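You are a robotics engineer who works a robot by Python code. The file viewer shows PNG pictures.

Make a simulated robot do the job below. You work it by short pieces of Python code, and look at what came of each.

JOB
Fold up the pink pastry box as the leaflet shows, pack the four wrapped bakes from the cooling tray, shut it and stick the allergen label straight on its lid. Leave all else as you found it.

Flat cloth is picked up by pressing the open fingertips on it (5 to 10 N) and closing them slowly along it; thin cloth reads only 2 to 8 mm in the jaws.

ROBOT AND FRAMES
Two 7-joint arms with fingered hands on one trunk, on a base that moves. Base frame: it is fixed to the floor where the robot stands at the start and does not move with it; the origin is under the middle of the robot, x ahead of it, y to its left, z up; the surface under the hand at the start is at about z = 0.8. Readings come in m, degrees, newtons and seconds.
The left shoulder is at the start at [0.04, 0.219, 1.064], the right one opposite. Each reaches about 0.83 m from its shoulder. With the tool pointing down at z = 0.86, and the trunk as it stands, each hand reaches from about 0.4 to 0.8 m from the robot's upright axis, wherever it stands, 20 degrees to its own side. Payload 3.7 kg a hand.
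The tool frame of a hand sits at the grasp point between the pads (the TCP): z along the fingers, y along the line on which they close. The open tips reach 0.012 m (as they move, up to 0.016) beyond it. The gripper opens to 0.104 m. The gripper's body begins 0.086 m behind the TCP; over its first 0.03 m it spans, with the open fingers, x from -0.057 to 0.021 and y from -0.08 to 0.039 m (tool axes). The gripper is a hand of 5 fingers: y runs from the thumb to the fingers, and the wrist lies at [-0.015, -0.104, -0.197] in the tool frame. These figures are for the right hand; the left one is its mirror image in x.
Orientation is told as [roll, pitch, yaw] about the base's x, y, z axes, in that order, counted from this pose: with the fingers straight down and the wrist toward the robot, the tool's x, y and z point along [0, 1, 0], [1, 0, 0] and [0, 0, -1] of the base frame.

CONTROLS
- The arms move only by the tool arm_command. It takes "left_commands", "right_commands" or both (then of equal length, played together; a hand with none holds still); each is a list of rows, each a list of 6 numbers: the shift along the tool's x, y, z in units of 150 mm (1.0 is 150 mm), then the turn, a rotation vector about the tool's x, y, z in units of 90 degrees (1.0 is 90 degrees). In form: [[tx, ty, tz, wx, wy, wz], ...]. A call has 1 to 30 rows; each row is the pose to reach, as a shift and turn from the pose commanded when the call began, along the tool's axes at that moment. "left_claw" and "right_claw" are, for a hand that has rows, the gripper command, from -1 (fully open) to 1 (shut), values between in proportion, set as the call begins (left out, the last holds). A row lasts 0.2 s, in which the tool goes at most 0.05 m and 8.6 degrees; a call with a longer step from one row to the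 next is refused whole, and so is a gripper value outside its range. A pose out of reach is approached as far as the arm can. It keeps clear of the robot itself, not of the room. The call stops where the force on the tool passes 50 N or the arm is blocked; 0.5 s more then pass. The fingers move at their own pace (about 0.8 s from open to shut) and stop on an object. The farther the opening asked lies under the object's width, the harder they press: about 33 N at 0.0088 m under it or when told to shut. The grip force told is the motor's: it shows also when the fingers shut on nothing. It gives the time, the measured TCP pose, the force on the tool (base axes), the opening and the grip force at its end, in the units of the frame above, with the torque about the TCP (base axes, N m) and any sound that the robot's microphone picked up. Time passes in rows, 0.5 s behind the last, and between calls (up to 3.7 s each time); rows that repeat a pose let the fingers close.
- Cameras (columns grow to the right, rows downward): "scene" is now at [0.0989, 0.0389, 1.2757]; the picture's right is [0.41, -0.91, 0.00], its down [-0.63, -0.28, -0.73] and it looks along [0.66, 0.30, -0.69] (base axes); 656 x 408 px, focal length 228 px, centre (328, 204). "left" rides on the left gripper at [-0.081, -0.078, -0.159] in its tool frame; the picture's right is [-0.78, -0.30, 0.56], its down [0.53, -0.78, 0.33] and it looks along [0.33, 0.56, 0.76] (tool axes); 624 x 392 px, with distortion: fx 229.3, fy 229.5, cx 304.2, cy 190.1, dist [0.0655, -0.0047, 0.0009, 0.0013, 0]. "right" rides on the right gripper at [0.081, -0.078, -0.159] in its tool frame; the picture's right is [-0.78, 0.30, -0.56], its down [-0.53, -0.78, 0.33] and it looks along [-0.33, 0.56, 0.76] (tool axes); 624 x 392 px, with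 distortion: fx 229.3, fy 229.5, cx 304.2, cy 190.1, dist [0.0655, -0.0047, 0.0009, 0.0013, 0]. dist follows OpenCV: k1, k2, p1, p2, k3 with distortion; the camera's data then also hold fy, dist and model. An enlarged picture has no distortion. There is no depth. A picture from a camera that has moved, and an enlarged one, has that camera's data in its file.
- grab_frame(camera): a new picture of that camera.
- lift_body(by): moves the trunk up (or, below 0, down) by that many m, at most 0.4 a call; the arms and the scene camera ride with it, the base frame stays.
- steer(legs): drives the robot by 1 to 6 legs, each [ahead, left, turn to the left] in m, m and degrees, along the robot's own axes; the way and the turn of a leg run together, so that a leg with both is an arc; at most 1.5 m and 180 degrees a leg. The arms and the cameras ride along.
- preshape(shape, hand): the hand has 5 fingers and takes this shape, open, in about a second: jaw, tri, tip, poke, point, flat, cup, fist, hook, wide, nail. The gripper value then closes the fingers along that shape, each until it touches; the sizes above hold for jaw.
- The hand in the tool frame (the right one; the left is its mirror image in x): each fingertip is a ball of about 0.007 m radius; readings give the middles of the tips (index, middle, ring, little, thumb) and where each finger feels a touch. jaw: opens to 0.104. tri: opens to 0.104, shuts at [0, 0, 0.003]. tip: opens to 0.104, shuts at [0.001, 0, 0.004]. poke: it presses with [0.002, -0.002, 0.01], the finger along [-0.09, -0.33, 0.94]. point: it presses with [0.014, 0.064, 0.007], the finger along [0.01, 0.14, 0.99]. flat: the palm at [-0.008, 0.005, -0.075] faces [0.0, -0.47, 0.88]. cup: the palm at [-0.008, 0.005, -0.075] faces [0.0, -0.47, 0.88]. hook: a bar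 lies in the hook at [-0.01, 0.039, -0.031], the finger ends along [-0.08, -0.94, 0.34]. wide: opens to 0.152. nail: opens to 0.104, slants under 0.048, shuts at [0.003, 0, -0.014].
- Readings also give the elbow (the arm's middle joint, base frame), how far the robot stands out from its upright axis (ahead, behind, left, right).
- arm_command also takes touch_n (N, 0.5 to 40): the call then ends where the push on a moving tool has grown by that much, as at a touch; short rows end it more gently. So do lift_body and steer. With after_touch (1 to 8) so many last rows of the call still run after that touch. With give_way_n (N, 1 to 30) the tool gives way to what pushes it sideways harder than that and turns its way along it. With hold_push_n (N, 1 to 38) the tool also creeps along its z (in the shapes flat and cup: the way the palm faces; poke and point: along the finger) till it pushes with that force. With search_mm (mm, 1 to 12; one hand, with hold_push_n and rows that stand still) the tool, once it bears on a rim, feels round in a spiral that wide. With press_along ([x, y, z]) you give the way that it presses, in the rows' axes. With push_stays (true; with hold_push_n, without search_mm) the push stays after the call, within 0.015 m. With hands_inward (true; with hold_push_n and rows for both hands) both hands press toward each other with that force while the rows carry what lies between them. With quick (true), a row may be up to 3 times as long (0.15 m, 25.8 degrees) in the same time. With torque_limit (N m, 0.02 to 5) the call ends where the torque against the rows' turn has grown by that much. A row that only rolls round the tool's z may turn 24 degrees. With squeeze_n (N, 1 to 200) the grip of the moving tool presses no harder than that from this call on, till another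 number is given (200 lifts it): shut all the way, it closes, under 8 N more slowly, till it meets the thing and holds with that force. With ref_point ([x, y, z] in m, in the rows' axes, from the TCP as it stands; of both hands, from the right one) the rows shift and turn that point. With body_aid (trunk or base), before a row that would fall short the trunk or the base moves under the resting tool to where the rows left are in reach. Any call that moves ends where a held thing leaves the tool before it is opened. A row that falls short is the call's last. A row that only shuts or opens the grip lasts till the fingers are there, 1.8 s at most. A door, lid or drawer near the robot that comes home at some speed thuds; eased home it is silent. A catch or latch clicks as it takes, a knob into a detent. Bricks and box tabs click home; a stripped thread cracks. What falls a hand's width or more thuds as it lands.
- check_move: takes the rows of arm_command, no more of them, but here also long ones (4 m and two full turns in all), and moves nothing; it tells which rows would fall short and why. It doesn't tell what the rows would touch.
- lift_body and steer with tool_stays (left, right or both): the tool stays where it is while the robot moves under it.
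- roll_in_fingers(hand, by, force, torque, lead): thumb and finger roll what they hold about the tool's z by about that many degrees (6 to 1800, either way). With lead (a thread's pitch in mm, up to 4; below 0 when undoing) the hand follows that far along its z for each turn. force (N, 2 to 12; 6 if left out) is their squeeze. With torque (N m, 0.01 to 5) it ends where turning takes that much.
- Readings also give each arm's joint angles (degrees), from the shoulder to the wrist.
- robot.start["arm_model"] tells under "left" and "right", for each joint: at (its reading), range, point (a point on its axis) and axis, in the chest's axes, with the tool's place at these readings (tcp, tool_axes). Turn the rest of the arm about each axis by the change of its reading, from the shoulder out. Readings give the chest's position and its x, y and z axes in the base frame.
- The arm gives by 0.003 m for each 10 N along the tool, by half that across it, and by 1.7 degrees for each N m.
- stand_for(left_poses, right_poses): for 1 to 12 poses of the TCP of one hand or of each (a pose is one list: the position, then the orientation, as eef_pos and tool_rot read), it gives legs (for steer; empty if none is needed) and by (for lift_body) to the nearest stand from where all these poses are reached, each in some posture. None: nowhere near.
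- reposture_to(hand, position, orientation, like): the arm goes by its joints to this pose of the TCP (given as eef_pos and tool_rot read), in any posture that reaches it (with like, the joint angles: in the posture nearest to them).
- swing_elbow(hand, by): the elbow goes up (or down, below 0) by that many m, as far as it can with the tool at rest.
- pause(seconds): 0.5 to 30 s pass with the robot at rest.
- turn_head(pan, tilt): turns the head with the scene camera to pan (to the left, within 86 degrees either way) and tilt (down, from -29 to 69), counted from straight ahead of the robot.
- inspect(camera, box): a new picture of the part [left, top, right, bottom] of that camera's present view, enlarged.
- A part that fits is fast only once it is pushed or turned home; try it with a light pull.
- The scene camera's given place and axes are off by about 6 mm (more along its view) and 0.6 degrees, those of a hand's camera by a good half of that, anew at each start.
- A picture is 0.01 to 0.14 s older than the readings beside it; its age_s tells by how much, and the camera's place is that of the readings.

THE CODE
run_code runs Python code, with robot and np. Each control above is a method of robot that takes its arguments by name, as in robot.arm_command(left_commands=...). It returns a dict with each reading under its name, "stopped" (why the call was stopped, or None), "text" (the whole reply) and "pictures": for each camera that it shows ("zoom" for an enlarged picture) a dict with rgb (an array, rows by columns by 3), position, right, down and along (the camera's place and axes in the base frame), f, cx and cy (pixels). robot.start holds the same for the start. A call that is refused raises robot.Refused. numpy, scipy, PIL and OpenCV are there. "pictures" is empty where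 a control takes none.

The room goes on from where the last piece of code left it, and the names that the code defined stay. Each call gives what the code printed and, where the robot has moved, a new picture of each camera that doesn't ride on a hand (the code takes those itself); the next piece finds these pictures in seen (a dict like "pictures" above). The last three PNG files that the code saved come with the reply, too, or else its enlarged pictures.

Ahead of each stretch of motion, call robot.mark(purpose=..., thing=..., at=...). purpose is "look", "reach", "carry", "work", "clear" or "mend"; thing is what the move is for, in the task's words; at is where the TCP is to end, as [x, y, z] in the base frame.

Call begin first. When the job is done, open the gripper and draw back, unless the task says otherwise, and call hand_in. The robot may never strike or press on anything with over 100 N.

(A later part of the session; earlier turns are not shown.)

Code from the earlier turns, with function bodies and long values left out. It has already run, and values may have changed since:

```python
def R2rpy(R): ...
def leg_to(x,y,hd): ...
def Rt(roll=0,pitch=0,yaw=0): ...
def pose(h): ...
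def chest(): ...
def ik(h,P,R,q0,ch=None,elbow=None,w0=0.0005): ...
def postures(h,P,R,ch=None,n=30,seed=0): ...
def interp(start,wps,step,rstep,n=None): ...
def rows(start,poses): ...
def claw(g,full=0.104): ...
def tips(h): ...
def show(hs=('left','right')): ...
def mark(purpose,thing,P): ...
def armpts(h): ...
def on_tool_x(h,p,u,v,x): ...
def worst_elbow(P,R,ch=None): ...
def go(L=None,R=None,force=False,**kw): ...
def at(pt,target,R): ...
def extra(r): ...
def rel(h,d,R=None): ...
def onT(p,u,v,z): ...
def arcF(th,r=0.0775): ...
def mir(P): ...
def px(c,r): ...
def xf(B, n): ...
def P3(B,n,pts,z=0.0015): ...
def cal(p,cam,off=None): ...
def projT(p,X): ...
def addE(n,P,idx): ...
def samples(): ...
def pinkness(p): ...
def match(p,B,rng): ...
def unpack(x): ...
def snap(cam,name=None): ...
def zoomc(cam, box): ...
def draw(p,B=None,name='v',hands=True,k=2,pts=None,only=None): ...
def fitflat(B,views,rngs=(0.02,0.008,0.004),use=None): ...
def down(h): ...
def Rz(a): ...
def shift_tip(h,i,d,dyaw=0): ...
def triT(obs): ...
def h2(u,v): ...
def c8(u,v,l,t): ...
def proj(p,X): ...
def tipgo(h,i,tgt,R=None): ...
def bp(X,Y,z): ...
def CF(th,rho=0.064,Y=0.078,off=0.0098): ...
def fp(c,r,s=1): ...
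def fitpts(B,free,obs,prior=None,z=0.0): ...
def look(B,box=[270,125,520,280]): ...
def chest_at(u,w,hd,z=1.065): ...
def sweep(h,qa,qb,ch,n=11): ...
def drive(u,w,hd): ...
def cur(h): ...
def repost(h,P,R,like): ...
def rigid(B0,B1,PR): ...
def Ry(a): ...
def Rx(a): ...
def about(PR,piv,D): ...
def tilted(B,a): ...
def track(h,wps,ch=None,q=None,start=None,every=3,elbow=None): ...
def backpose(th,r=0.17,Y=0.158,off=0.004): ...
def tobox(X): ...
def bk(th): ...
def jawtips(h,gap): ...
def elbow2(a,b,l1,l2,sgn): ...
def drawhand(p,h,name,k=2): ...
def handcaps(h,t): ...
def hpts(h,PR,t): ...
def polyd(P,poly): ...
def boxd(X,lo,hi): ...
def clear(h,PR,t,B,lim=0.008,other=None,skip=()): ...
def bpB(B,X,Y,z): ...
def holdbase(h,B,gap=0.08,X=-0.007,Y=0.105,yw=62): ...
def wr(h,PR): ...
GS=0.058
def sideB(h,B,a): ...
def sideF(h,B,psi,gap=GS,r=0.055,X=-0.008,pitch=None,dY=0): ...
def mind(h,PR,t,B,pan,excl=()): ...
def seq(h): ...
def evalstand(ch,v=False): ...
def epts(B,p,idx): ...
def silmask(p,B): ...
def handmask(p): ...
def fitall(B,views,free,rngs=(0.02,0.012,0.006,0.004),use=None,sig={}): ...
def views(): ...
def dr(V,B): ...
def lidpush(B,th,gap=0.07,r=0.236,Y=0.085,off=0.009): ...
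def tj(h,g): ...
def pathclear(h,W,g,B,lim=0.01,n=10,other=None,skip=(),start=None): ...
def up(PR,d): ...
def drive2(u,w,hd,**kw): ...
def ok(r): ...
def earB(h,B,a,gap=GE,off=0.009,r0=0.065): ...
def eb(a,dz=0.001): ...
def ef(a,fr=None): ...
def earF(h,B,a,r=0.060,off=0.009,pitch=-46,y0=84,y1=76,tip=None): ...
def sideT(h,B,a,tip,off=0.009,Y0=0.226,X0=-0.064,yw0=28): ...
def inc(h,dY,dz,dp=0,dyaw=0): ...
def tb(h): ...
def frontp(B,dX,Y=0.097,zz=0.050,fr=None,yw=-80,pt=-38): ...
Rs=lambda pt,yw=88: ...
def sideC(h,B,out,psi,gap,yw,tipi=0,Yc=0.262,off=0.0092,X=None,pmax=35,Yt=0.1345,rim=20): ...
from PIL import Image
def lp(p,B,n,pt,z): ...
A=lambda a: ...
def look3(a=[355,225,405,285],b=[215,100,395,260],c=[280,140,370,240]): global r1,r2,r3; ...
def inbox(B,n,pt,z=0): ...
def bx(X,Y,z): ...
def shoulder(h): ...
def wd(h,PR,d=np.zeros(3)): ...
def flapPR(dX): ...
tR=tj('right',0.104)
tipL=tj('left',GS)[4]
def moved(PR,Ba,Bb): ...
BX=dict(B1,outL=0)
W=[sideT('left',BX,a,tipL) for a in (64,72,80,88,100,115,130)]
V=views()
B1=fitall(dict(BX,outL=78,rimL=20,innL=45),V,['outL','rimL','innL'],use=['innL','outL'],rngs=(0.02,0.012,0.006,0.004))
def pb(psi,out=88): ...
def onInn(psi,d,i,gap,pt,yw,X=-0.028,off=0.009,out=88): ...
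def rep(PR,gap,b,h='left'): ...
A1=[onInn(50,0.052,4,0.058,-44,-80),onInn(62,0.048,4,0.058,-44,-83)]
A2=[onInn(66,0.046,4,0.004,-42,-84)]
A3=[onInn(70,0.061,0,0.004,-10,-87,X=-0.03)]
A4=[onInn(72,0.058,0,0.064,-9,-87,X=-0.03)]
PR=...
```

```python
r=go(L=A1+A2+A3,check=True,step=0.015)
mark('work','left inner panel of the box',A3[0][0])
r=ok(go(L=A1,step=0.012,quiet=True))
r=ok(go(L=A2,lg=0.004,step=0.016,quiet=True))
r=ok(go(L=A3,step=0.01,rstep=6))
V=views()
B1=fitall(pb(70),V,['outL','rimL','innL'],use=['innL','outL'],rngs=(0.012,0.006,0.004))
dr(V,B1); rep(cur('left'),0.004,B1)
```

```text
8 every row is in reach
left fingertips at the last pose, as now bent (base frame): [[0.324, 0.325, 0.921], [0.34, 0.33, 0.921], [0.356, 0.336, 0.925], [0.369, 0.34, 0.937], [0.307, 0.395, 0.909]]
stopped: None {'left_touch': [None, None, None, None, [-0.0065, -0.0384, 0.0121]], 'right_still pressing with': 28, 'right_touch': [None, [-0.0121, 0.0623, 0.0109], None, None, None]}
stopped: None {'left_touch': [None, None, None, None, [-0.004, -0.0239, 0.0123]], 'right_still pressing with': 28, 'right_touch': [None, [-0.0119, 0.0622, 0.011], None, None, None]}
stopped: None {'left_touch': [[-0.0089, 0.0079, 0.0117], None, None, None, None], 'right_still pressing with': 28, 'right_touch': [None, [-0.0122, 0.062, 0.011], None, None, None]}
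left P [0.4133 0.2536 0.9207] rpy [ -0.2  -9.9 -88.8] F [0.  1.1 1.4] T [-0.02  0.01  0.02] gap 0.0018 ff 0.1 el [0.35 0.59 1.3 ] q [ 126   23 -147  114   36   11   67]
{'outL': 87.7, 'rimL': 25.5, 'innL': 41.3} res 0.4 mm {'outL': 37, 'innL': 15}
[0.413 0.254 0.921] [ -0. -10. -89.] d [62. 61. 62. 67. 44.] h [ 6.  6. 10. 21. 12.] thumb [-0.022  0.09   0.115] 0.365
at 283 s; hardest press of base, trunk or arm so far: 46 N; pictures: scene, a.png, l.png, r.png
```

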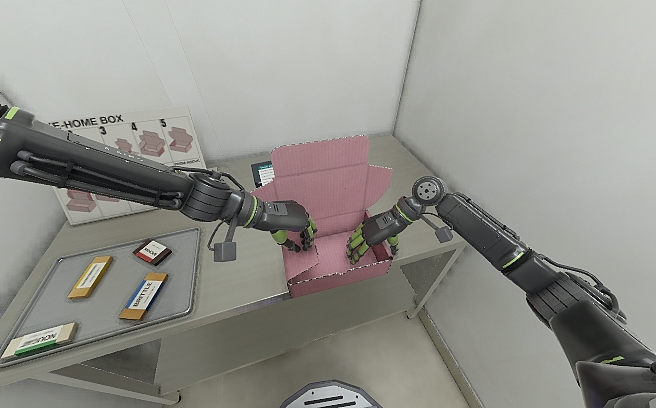

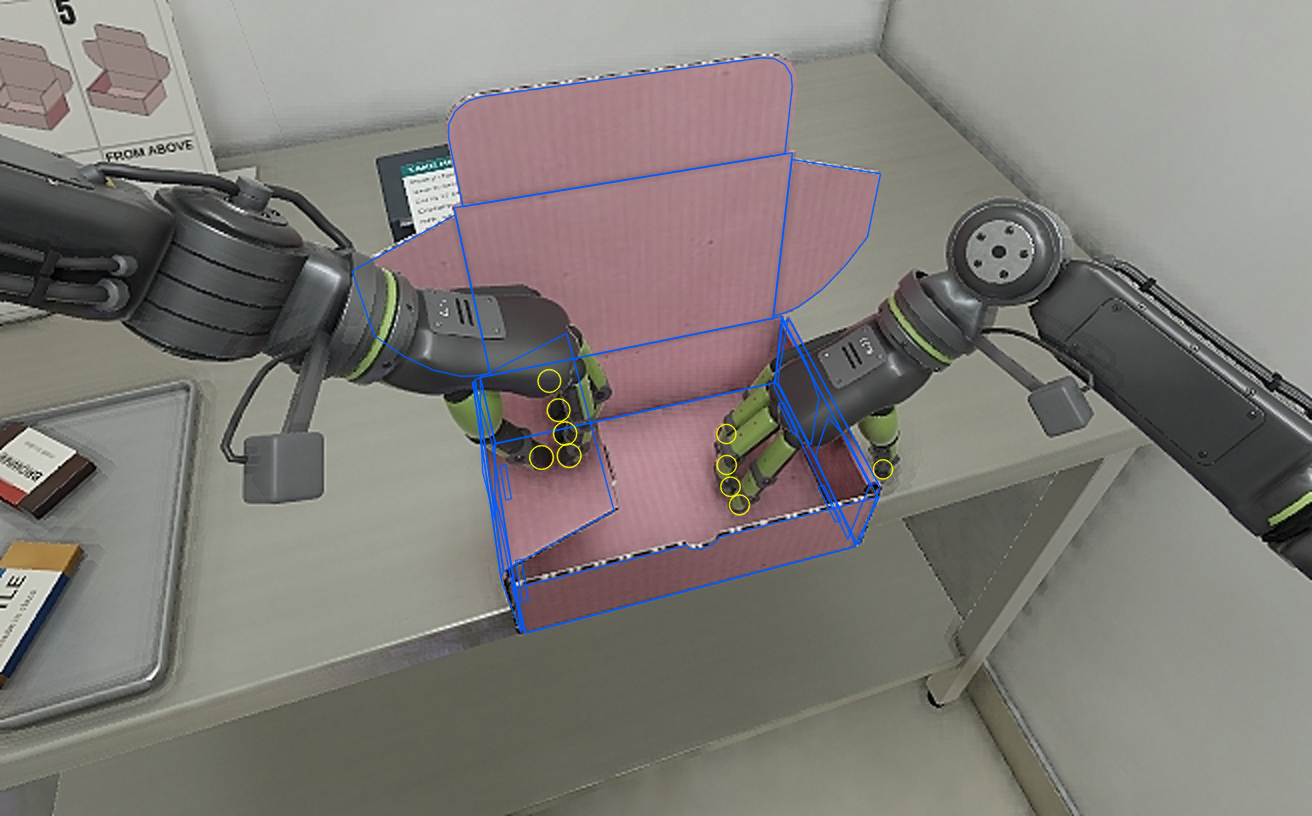

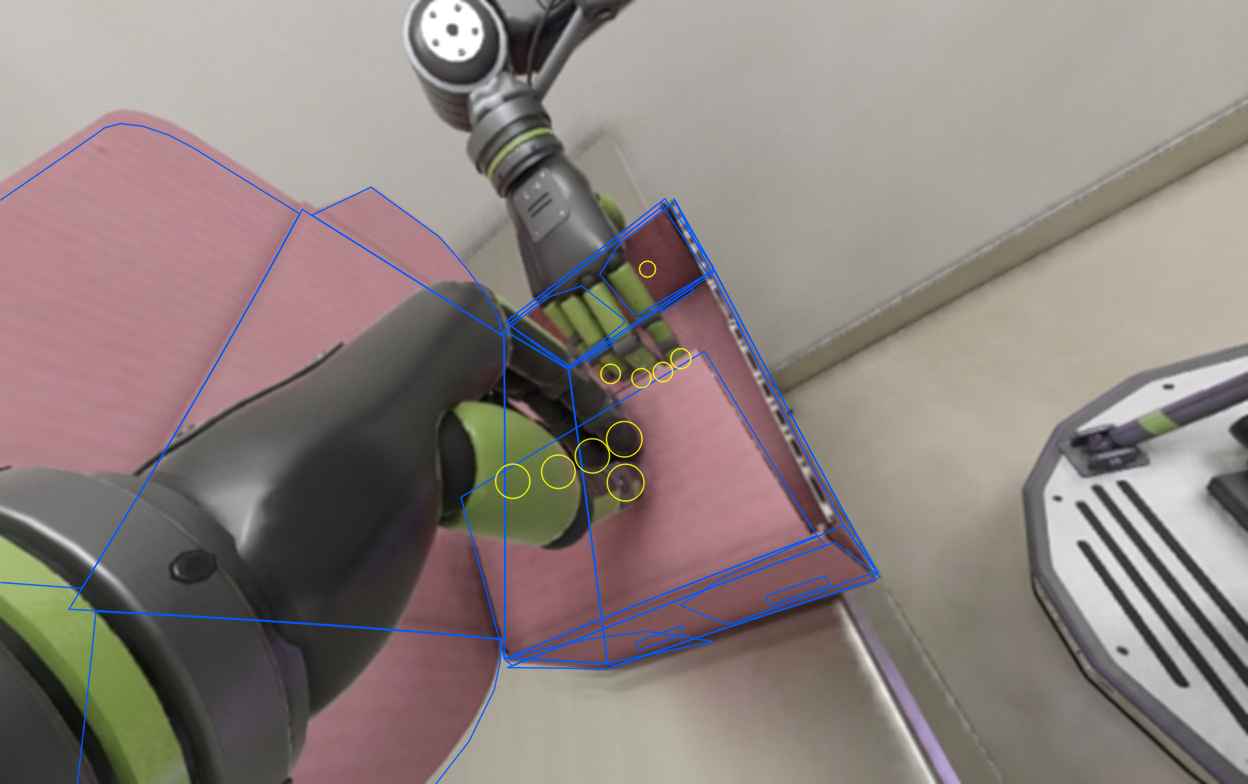

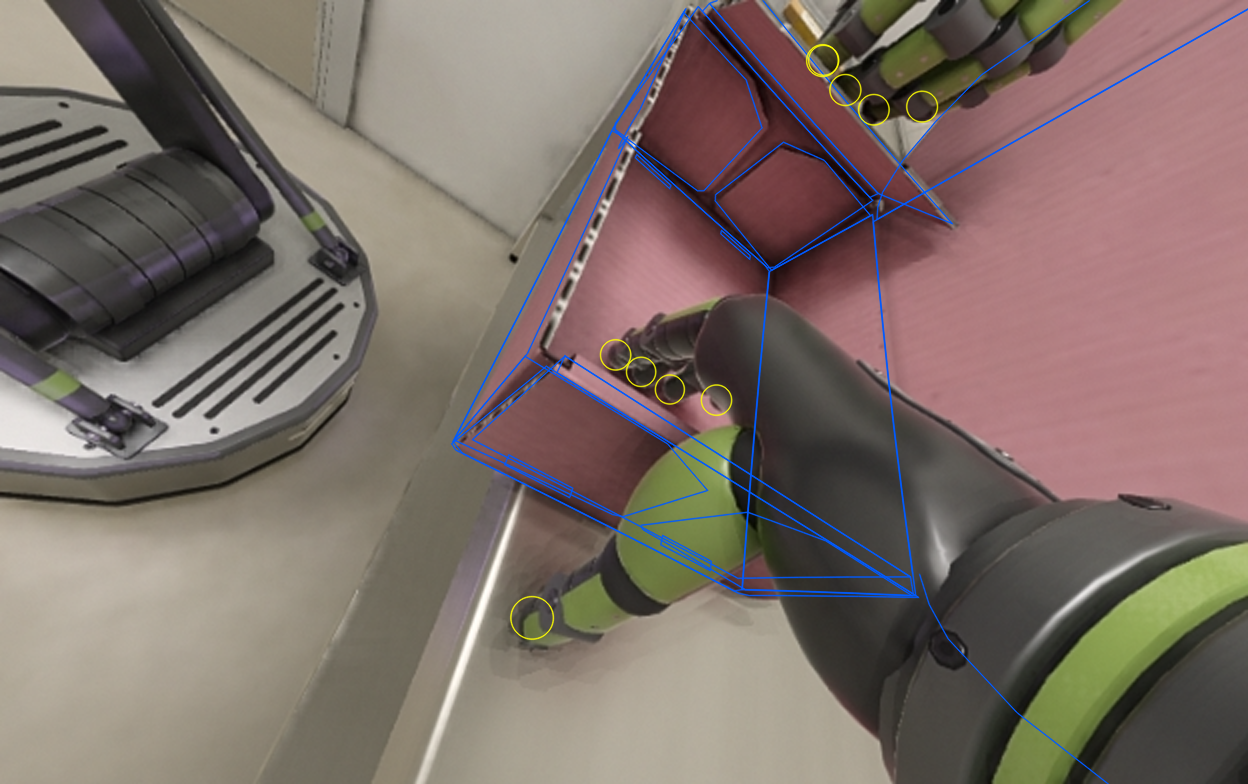

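```python
A4a=[onInn(72,0.056,0,0.033,-10,-87,X=-0.029)]
A4=[onInn(74,0.056,0,0.064,-11,-87,X=-0.029)]
C=[sideC('left',BX,90,ps,0.064,88,Yc=0.267,X=-0.029,rim=0.42*ps)[0] for ps in (86,96)]
mid=onInn(80,0.056,0,0.064,-20,-87.5,X=-0.029,out=89); rep(mid,0.064,pb(80,89))
r=go(L=A4a+A4+[mid]+C,check=True,step=0.012)
mark('work','left inner panel of the box',C[-1][0])
r=ok(go(L=A4a,lg=0.033,step=0.011,squeeze_n=200,quiet=True))
r=ok(go(L=A4,lg=0.064,step=0.009,quiet=True))
r=ok(go(L=[mid]+C,step=0.008,rstep=4))
V=views()
B1=fitall(pb(96,90),V,['outL','rimL','innL'],use=['innL','outL'],rngs=(0.012,0.006,0.004))
dr(V,B1); rep(cur('left'),0.064,B1)
```

```text
[0.411 0.28  0.896] [ -0. -20. -89.] d [ 56.  55.  55.  51. -22.] h [ 9.  9. 13. 29. -2.] thumb [-0.026  0.143  0.078] 0.359 
6 every row is in reach
left fingertips at the last pose, as now bent (base frame): [[0.308, 0.369, 0.876], [0.324, 0.376, 0.876], [0.34, 0.381, 0.879], [0.353, 0.389, 0.892], [0.308, 0.389, 0.87]]
stopped: None {'left_touch': [[-0.009, 0.0343, 0.0108], None, None, None, None], 'right_still pressing with': 28, 'right_touch': [None, [-0.0112, 0.0624, 0.0113], None, None, None]}
stopped: None {'left_touch': [[-0.0102, 0.05, 0.0099], None, None, None, None], 'right_still pressing with': 28, 'right_touch': [None, [-0.0122, 0.0625, 0.011], None, None, None]}
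stopped: None {'left_touch': [None, [0.0101, 0.0393, 0.0121], None, None, None], 'right_still pressing with': 28, 'right_touch': [None, [-0.0117, 0.0619, 0.0122], None, None, None]}
left P [0.4119 0.2708 0.8791] rpy [  0.  -22.7 -90.1] F [0.2 0.4 2.3] T [-0.09 -0.03 -0.02] gap 0.0655 ff 0.0 el [0.36 0.68 1.19] q [ 104   42 -133  113   16   11   64]
{'outL': 87.8, 'rimL': 75.9, 'innL': 56.3} res 0.7 mm {'outL': 38, 'innL': 7}
[0.412 0.271 0.879] [  0. -23. -90.] d [41. 41. 38. 23.  4.] h [ 45.  45.  47.  53. -25.] thumb [-0.025  0.134  0.06 ] 0.37 thumb2/outL:-1 thumb2/earFL:1
at 289 s; hardest press of base, trunk or arm so far: 46 N; pictures: scene, a.png, l.png, r.png
```

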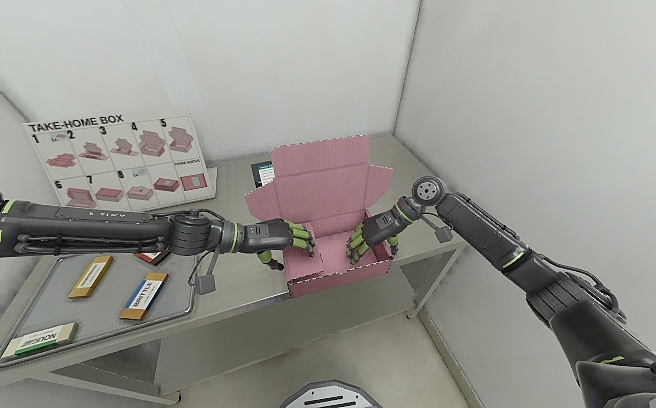

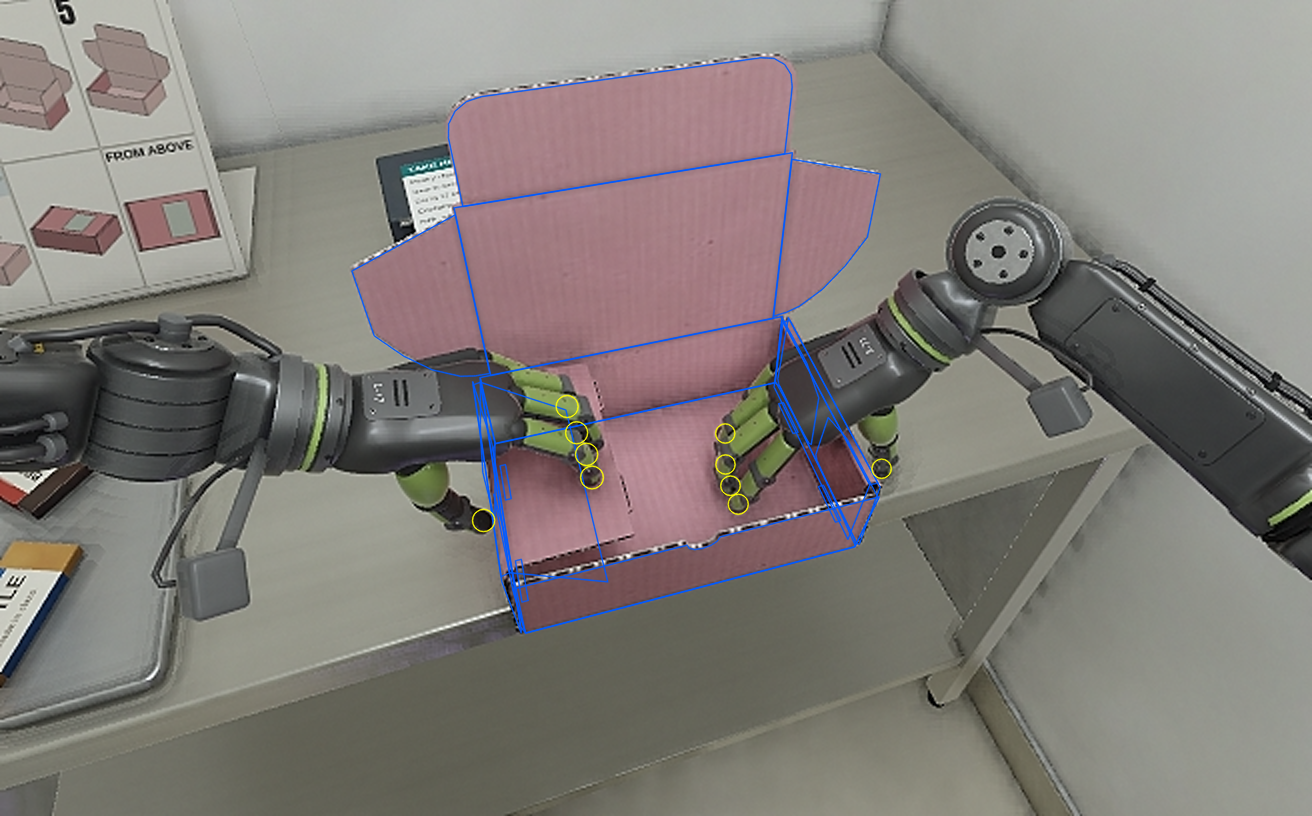

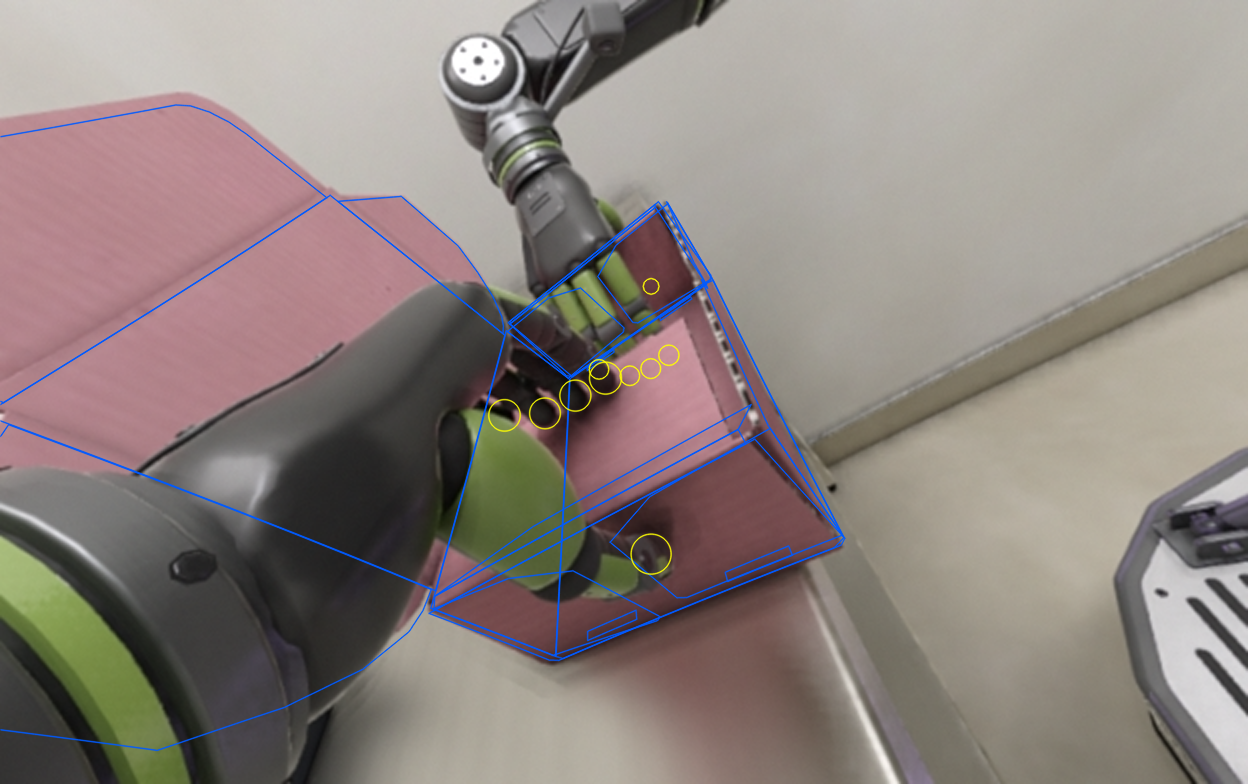

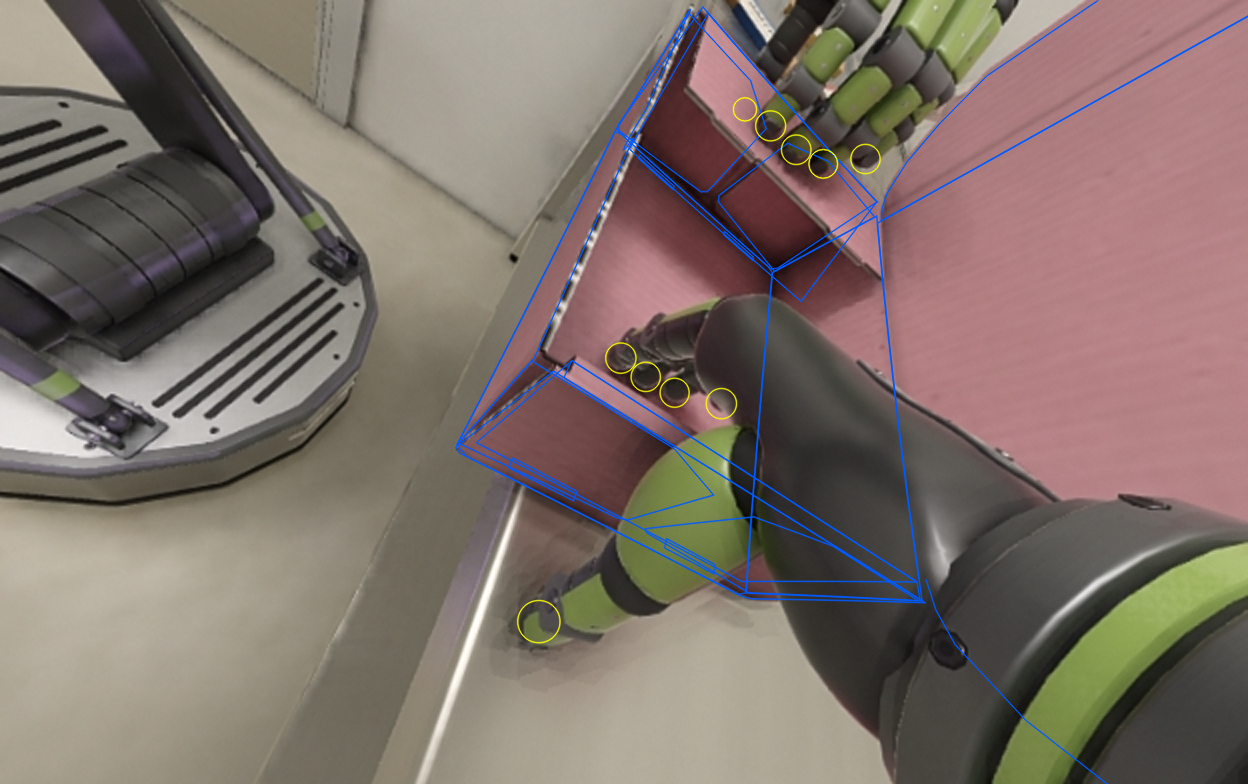

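```python
def sC(ps,g,Yc=0.267,pmax=35,rim=None,Yt=0.1335): return sideC('left',BX,90,ps,g,89,Yc=Yc,X=-0.029,rim=0.42*ps if rim is None else rim,pmax=pmax,Yt=Yt)
for ps,g in((106,0.064),(118,0.061),(130,0.054),(142,0.044),(152,0.034),(165,0.02)):
    PR,b,th,pt=sC(ps,g); print(ps,g,th,pt); rep(PR,g,b)
W=[sC(106,0.064)[0],sC(118,0.062)[0]]
mark('work','left inner panel of the box',sC(142,0.044)[0][0])
r=ok(go(L=W,step=0.008,rstep=4))
r1=robot.inspect(camera='scene',box=[275,265,305,295])['pictures']['zoom']
r3=robot.inspect(camera='left',box=[345,185,400,240])['pictures']['zoom']
r2=robot.inspect(camera='right',box=[400,70,470,140])['pictures']['zoom']
for p,n in((r1,'a'),(r2,'r'),(r3,'l')): Image.fromarray(p['rgb']).resize((p['rgb'].shape[1]*2,p['rgb'].shape[0]*2),Image.LANCZOS).save(n+'.png')
```

```text
106 0.064 [-0.024  0.134  0.046] 24.0
[0.412 0.271 0.866] [  0. -24. -91.] d [58. 58. 56. 44. -3.] h [  9.   9.  12.  24. -41.] thumb [-0.024  0.134  0.046] 0.378 thumb2/earFL:1 thumb2/outL:1
118 0.061 [-0.024  0.134  0.035] 23.5
[0.412 0.272 0.854] [  0. -24. -91.] d [58. 58. 55. 42. 10.] h [  9.   9.  12.  21. -50.] thumb [-0.024  0.134  0.035] 0.382 thumb2/earFL:1 thumb2/outL:1
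130 0.054 [-0.024  0.134  0.03 ] 20.0
[0.412 0.275 0.846] [  0. -20. -91.] d [58. 58. 55. 41. 23.] h [  9.   9.  11.  19. -50.] thumb [-0.024  0.134  0.03 ] 0.382 thumb2/earFL:1 thumb2/outL:1
142 0.044 [-0.024  0.134  0.032] 11.5
[0.412 0.278 0.842] [  0. -11. -91.] d [58. 58. 55. 41. 31.] h [  9.   9.  11.  18. -43.] thumb [-0.024  0.134  0.032] 0.379 thumb2/earFL:1 thumb2/outL:1
152 0.034 [-0.024  0.129  0.053] -19.5
[0.413 0.277 0.849] [  0.  19. -91.] d [58. 58. 56. 46. 21.] h [  9.   9.  12.  23. -23.] thumb [-0.024  0.129  0.053] 0.405 thumb2/earFL:-4 thumb2/outL:-4 thumb1/outL:1 thumb1/rimL:1 thumb1/earFL:5 thumb2/rimL:5
165 0.02 [-0.024  0.127  0.041] -19.5
[0.413 0.282 0.839] [  0.  19. -91.] d [58. 58. 55. 45. 37.] h [  9.   9.  12.  20. -19.] thumb [-0.024  0.127  0.041] 0.405 thumb2/earFL:-6 thumb2/outL:-6 thumb1/outL:-4 thumb1/rimL:-4 thumb1/earFL:-1 thenar/outL:2 thenar/rimL:2
stopped: None {'left_touch': [[-0.0059, 0.0342, 0.0081], [0.0116, 0.0341, 0.0082], None, None, None], 'right_still pressing with': 28, 'right_touch': [None, [-0.0119, 0.0619, 0.0112], None, None, None]}
left P [0.4113 0.2737 0.8508] rpy [  0.1 -24.4 -90.6] F [ 1.2 -0.6  1.4] T [-0.05 -0.02  0.02] gap 0.0647 ff 0.0 el [0.36 0.68 1.15] q [  96   44 -129  111   15   12   60]
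at 290 s; hardest press of base, trunk or arm so far: 46 N; pictures: scene, a.png, r.png, l.png
```

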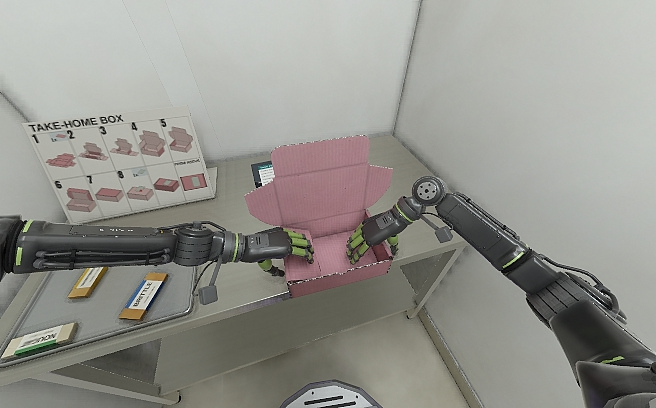

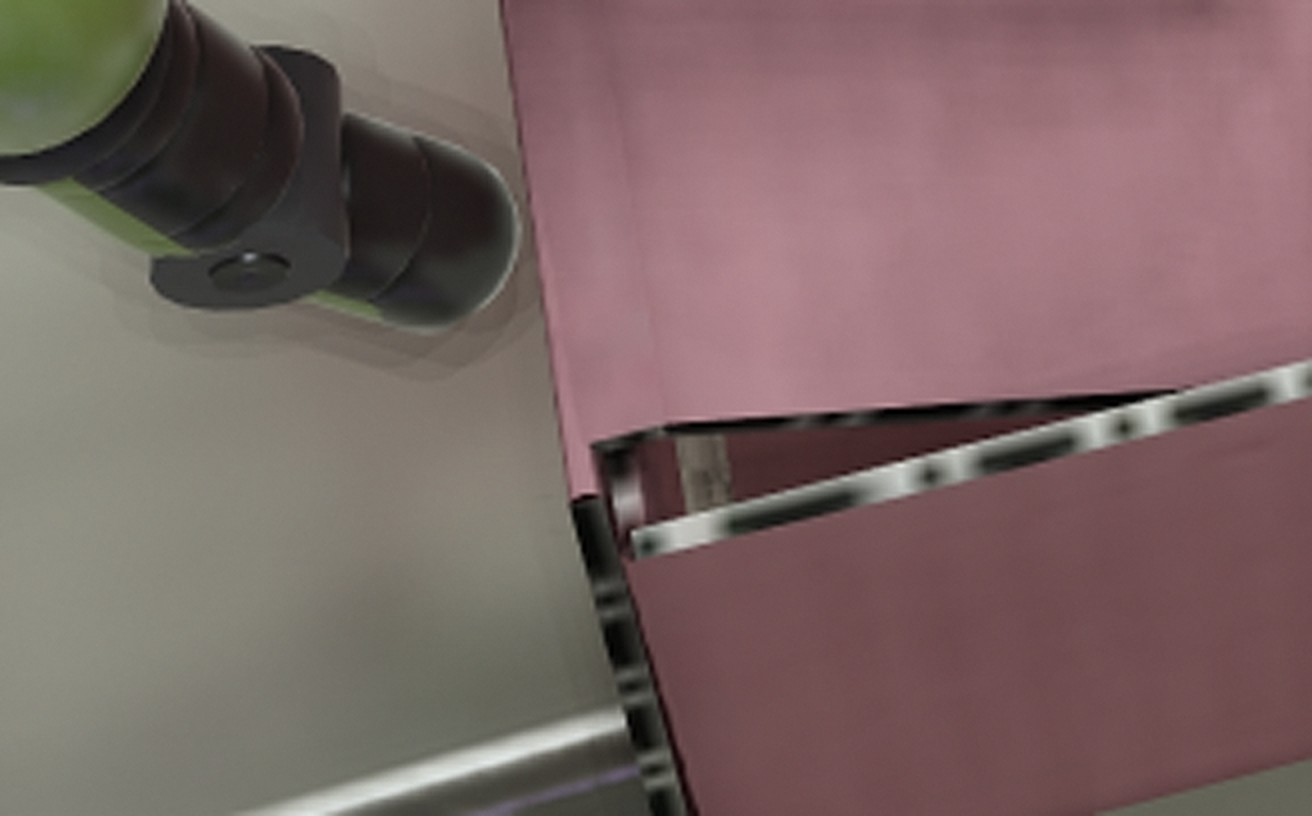

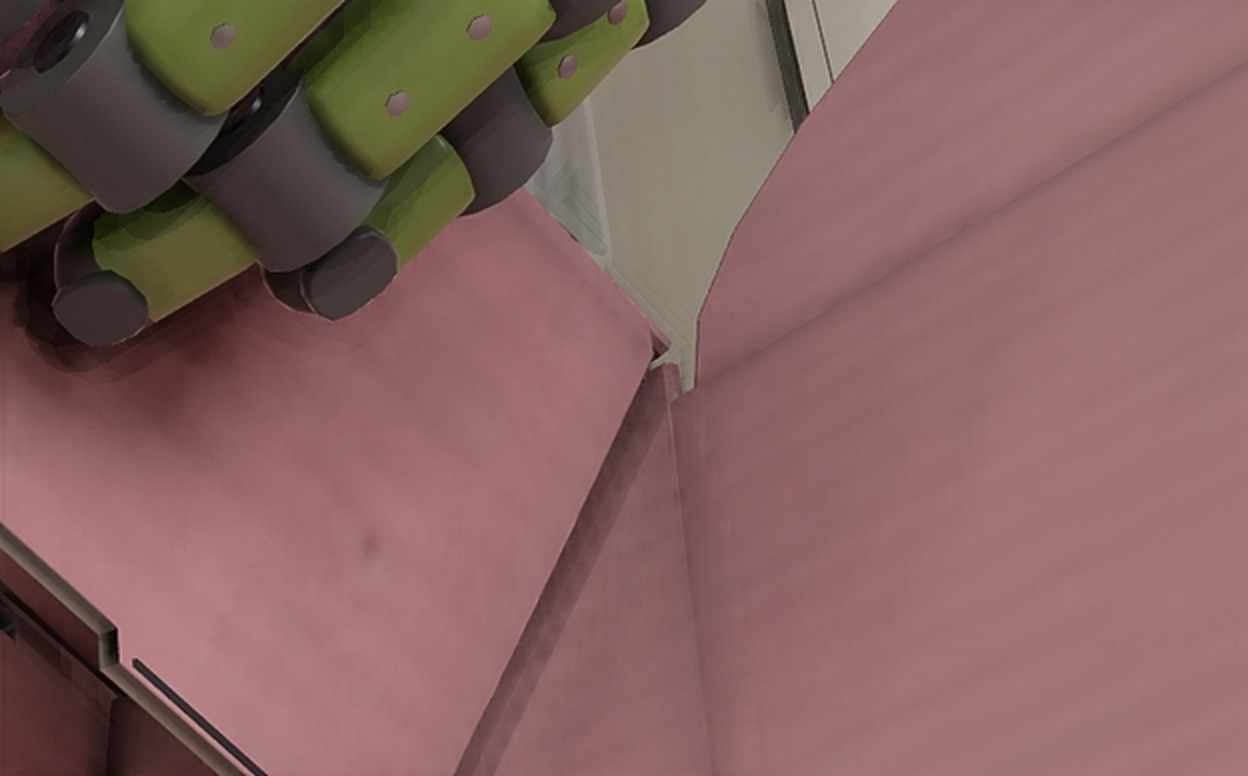

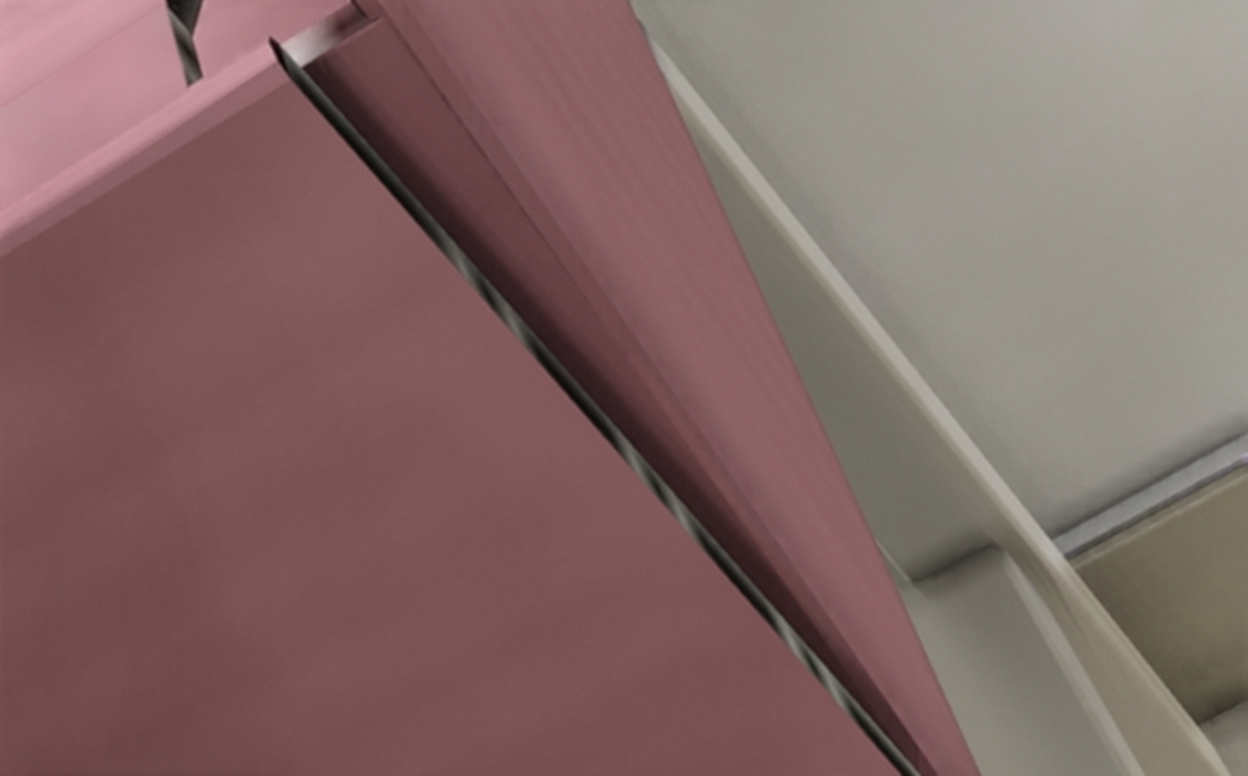

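```python
def pin(Y,z,pt,X=-0.024): return (bpB(BX,X,Y,z),Rz(BX['yaw'])@Rt(0,pt,-89))
for PR,g,ps in((pin(0.1035,0.843,-17),0.05,135),(pin(0.1115,0.835,-8),0.032,154),(pin(0.1235,0.829,-2),0.008,179)):
    rep(PR,g,dict(BX,outL=90,rimL=95,innL=ps-95))
mark('work','left inner panel of the box',pin(0.1235,0.829,-2)[0])
r=ok(go(L=[pin(0.1035,0.843,-17)],lg=0.05,squeeze_n=14,step=0.005,rstep=4))
r=ok(go(L=[pin(0.1115,0.835,-8)],lg=0.032,step=0.005,rstep=4))
r1=robot.inspect(camera='scene',box=[275,255,315,295])['pictures']['zoom']
r2=robot.inspect(camera='right',box=[310,10,450,150])['pictures']['zoom']
for p,n in((r1,'a'),(r2,'r')): Image.fromarray(p['rgb']).resize((p['rgb'].shape[1]*2,p['rgb'].shape[0]*2),Image.LANCZOS).save(n+'.png')
tb('left')
```

```text
[0.412 0.277 0.843] [  0. -17. -91.] d [55. 55. 52. 38. 24.] h [ 10.   9.  12.  19. -47.] thumb [-0.025  0.134  0.029] 0.381 thumb2/earFL:2 thumb2/outL:2
[0.412 0.285 0.835] [  0.  -8. -91.] d [55. 55. 51. 38. 39.] h [  6.   6.   8.  12. -38.] thumb [-0.024  0.135  0.027] 0.379 thumb2/earFL:3 thumb2/outL:3
[0.412 0.297 0.829] [  0.  -2. -91.] d [56. 56. 52. 39. 55.] h [  4.   4.   5.   6. -19.] thumb [-0.024  0.135  0.024] 0.38 index2/earFL:2 middle2/earFL:2 ring2/outL:2 index2/outL:2 middle2/outL:2 thumb2/earFL:3 little2/outL:3
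stopped: None {'left_touch': [[-0.0061, 0.0281, 0.0064], [0.0109, 0.0281, 0.0069], None, None, [-0.0012, -0.0246, 0.0048]], 'right_still pressing with': 28, 'right_touch': [None, [-0.0125, 0.0619, 0.0112], None, None, None]}
left P [0.4126 0.2762 0.8453] rpy [  0.  -17.1 -91.2] F [-0.4 -0.8  0.3] T [0.01 0.02 0.05] gap 0.0502 ff 5.1 el [0.37 0.65 1.19] q [ 104   37 -137  110   16   10   65]
stopped: None {'left_touch': [[-0.0062, 0.0163, 0.005], None, None, None, [-0.0016, -0.0127, 0.0037]], 'right_still pressing with': 28, 'right_touch': [None, [-0.0129, 0.0624, 0.0109], None, None, None]}
left P [0.4135 0.286  0.8331] rpy [ -0.3  -7.9 -90.4] F [-0.2 -0.2  0.6] T [0.01 0.02 0.04] gap 0.033 ff 9.5 el [0.38 0.61 1.23] q [ 111   29 -145  111   18    7   70]
[[-0.0285, 0.0902, 0.0306], [-0.0111, 0.0884, 0.0322], [0.0052, 0.0844, 0.0355], [0.0199, 0.0935, 0.0465], [-0.0233, 0.1315, 0.0271]]
at 293 s; hardest press of base, trunk or arm so far: 46 N; pictures: scene, a.png, r.png
```

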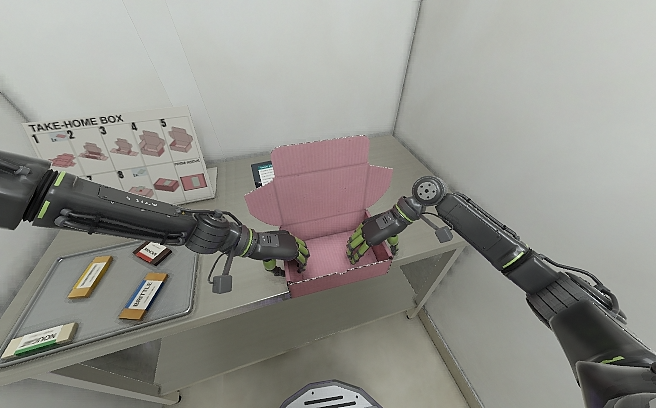

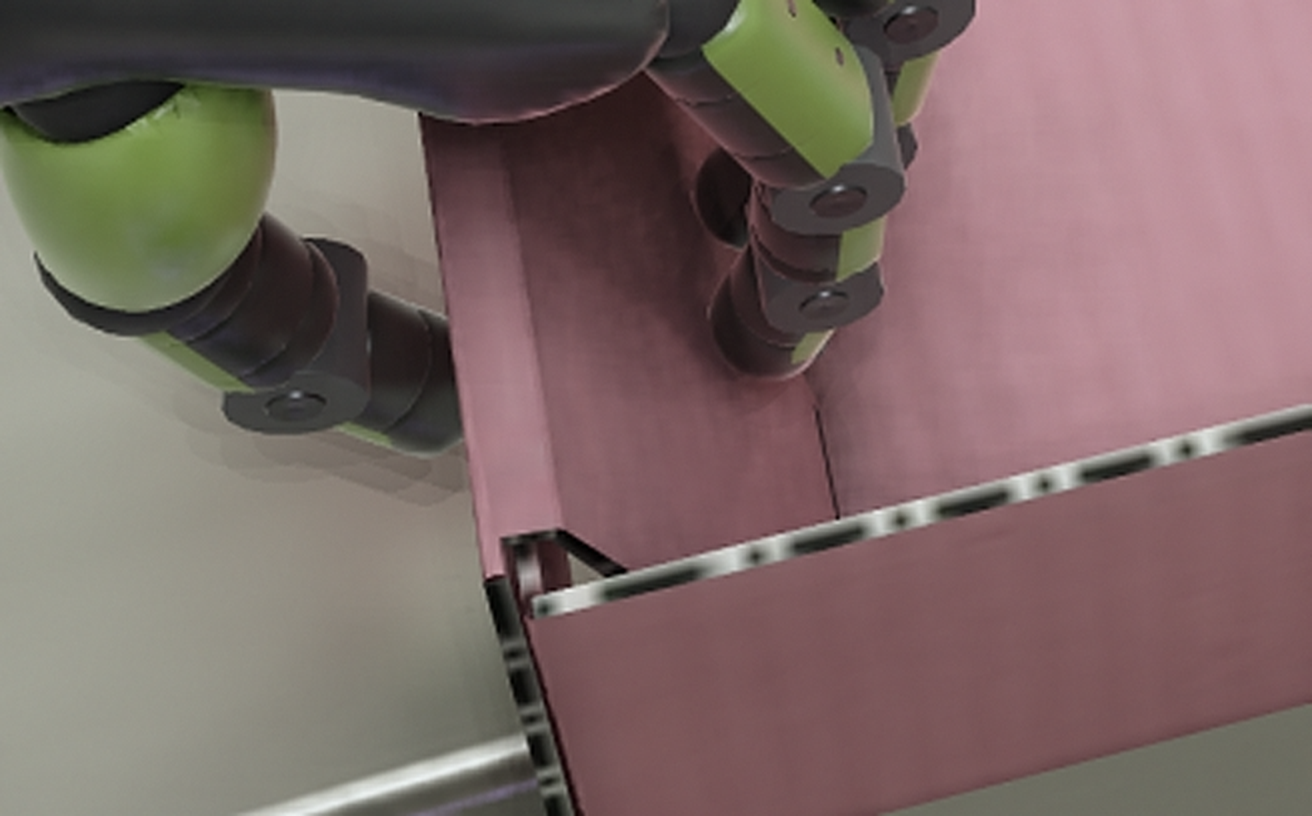

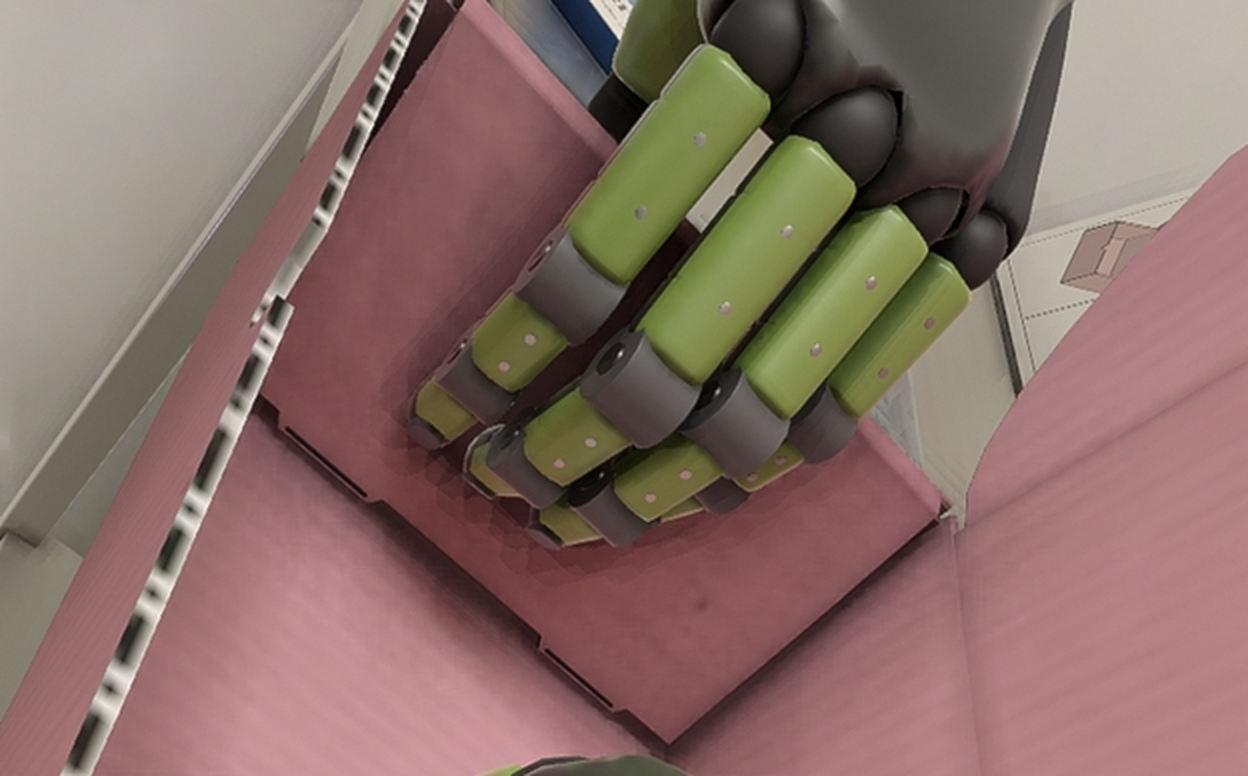

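```python
r=ok(go(L=[pin(0.1225,0.828,-3)],lg=0,squeeze_n=25,step=0.0035,rstep=3,hold=2))
r1=robot.inspect(camera='scene',box=[275,255,315,295])['pictures']['zoom']
r2=robot.inspect(camera='right',box=[310,10,450,150])['pictures']['zoom']
for p,n in((r1,'a'),(r2,'r')): Image.fromarray(p['rgb']).resize((p['rgb'].shape[1]*2,p['rgb'].shape[0]*2),Image.LANCZOS).save(n+'.png')
tb('left')
```

```text
stopped: None {'left_mean force': [0.91, -6.3, 3.89], 'left_touch': [[-0.0059, 0.0179, 0.0046], [0.0103, 0.018, 0.0036], [0.0268, 0.0177, 0.0006], None, [-0.0003, -0.0067, 0.0026]], 'right_mean force': [-1.4, -3.05, 27.6], 'right_still pressing with': 28, 'right_touch': [None, [-0.012, 0.0627, 0.0108], None, None, None]}
left P [0.4123 0.2915 0.8307] rpy [  0.4  -3.8 -91.2] F [-0.9 -6.9  4.5] T [-0.22 -0.01 -0.09] gap 0.0252 ff 25.1 el [0.38 0.6  1.24] q [ 113   26 -147  111    4    7   85]
[[-0.0297, 0.0964, 0.0286], [-0.0134, 0.0959, 0.0277], [0.0035, 0.0978, 0.0304], [0.0194, 0.0997, 0.0431], [-0.026, 0.1307, 0.0271]]
at 297 s; hardest press of base, trunk or arm so far: 46 N; pictures: scene, a.png, r.png
```

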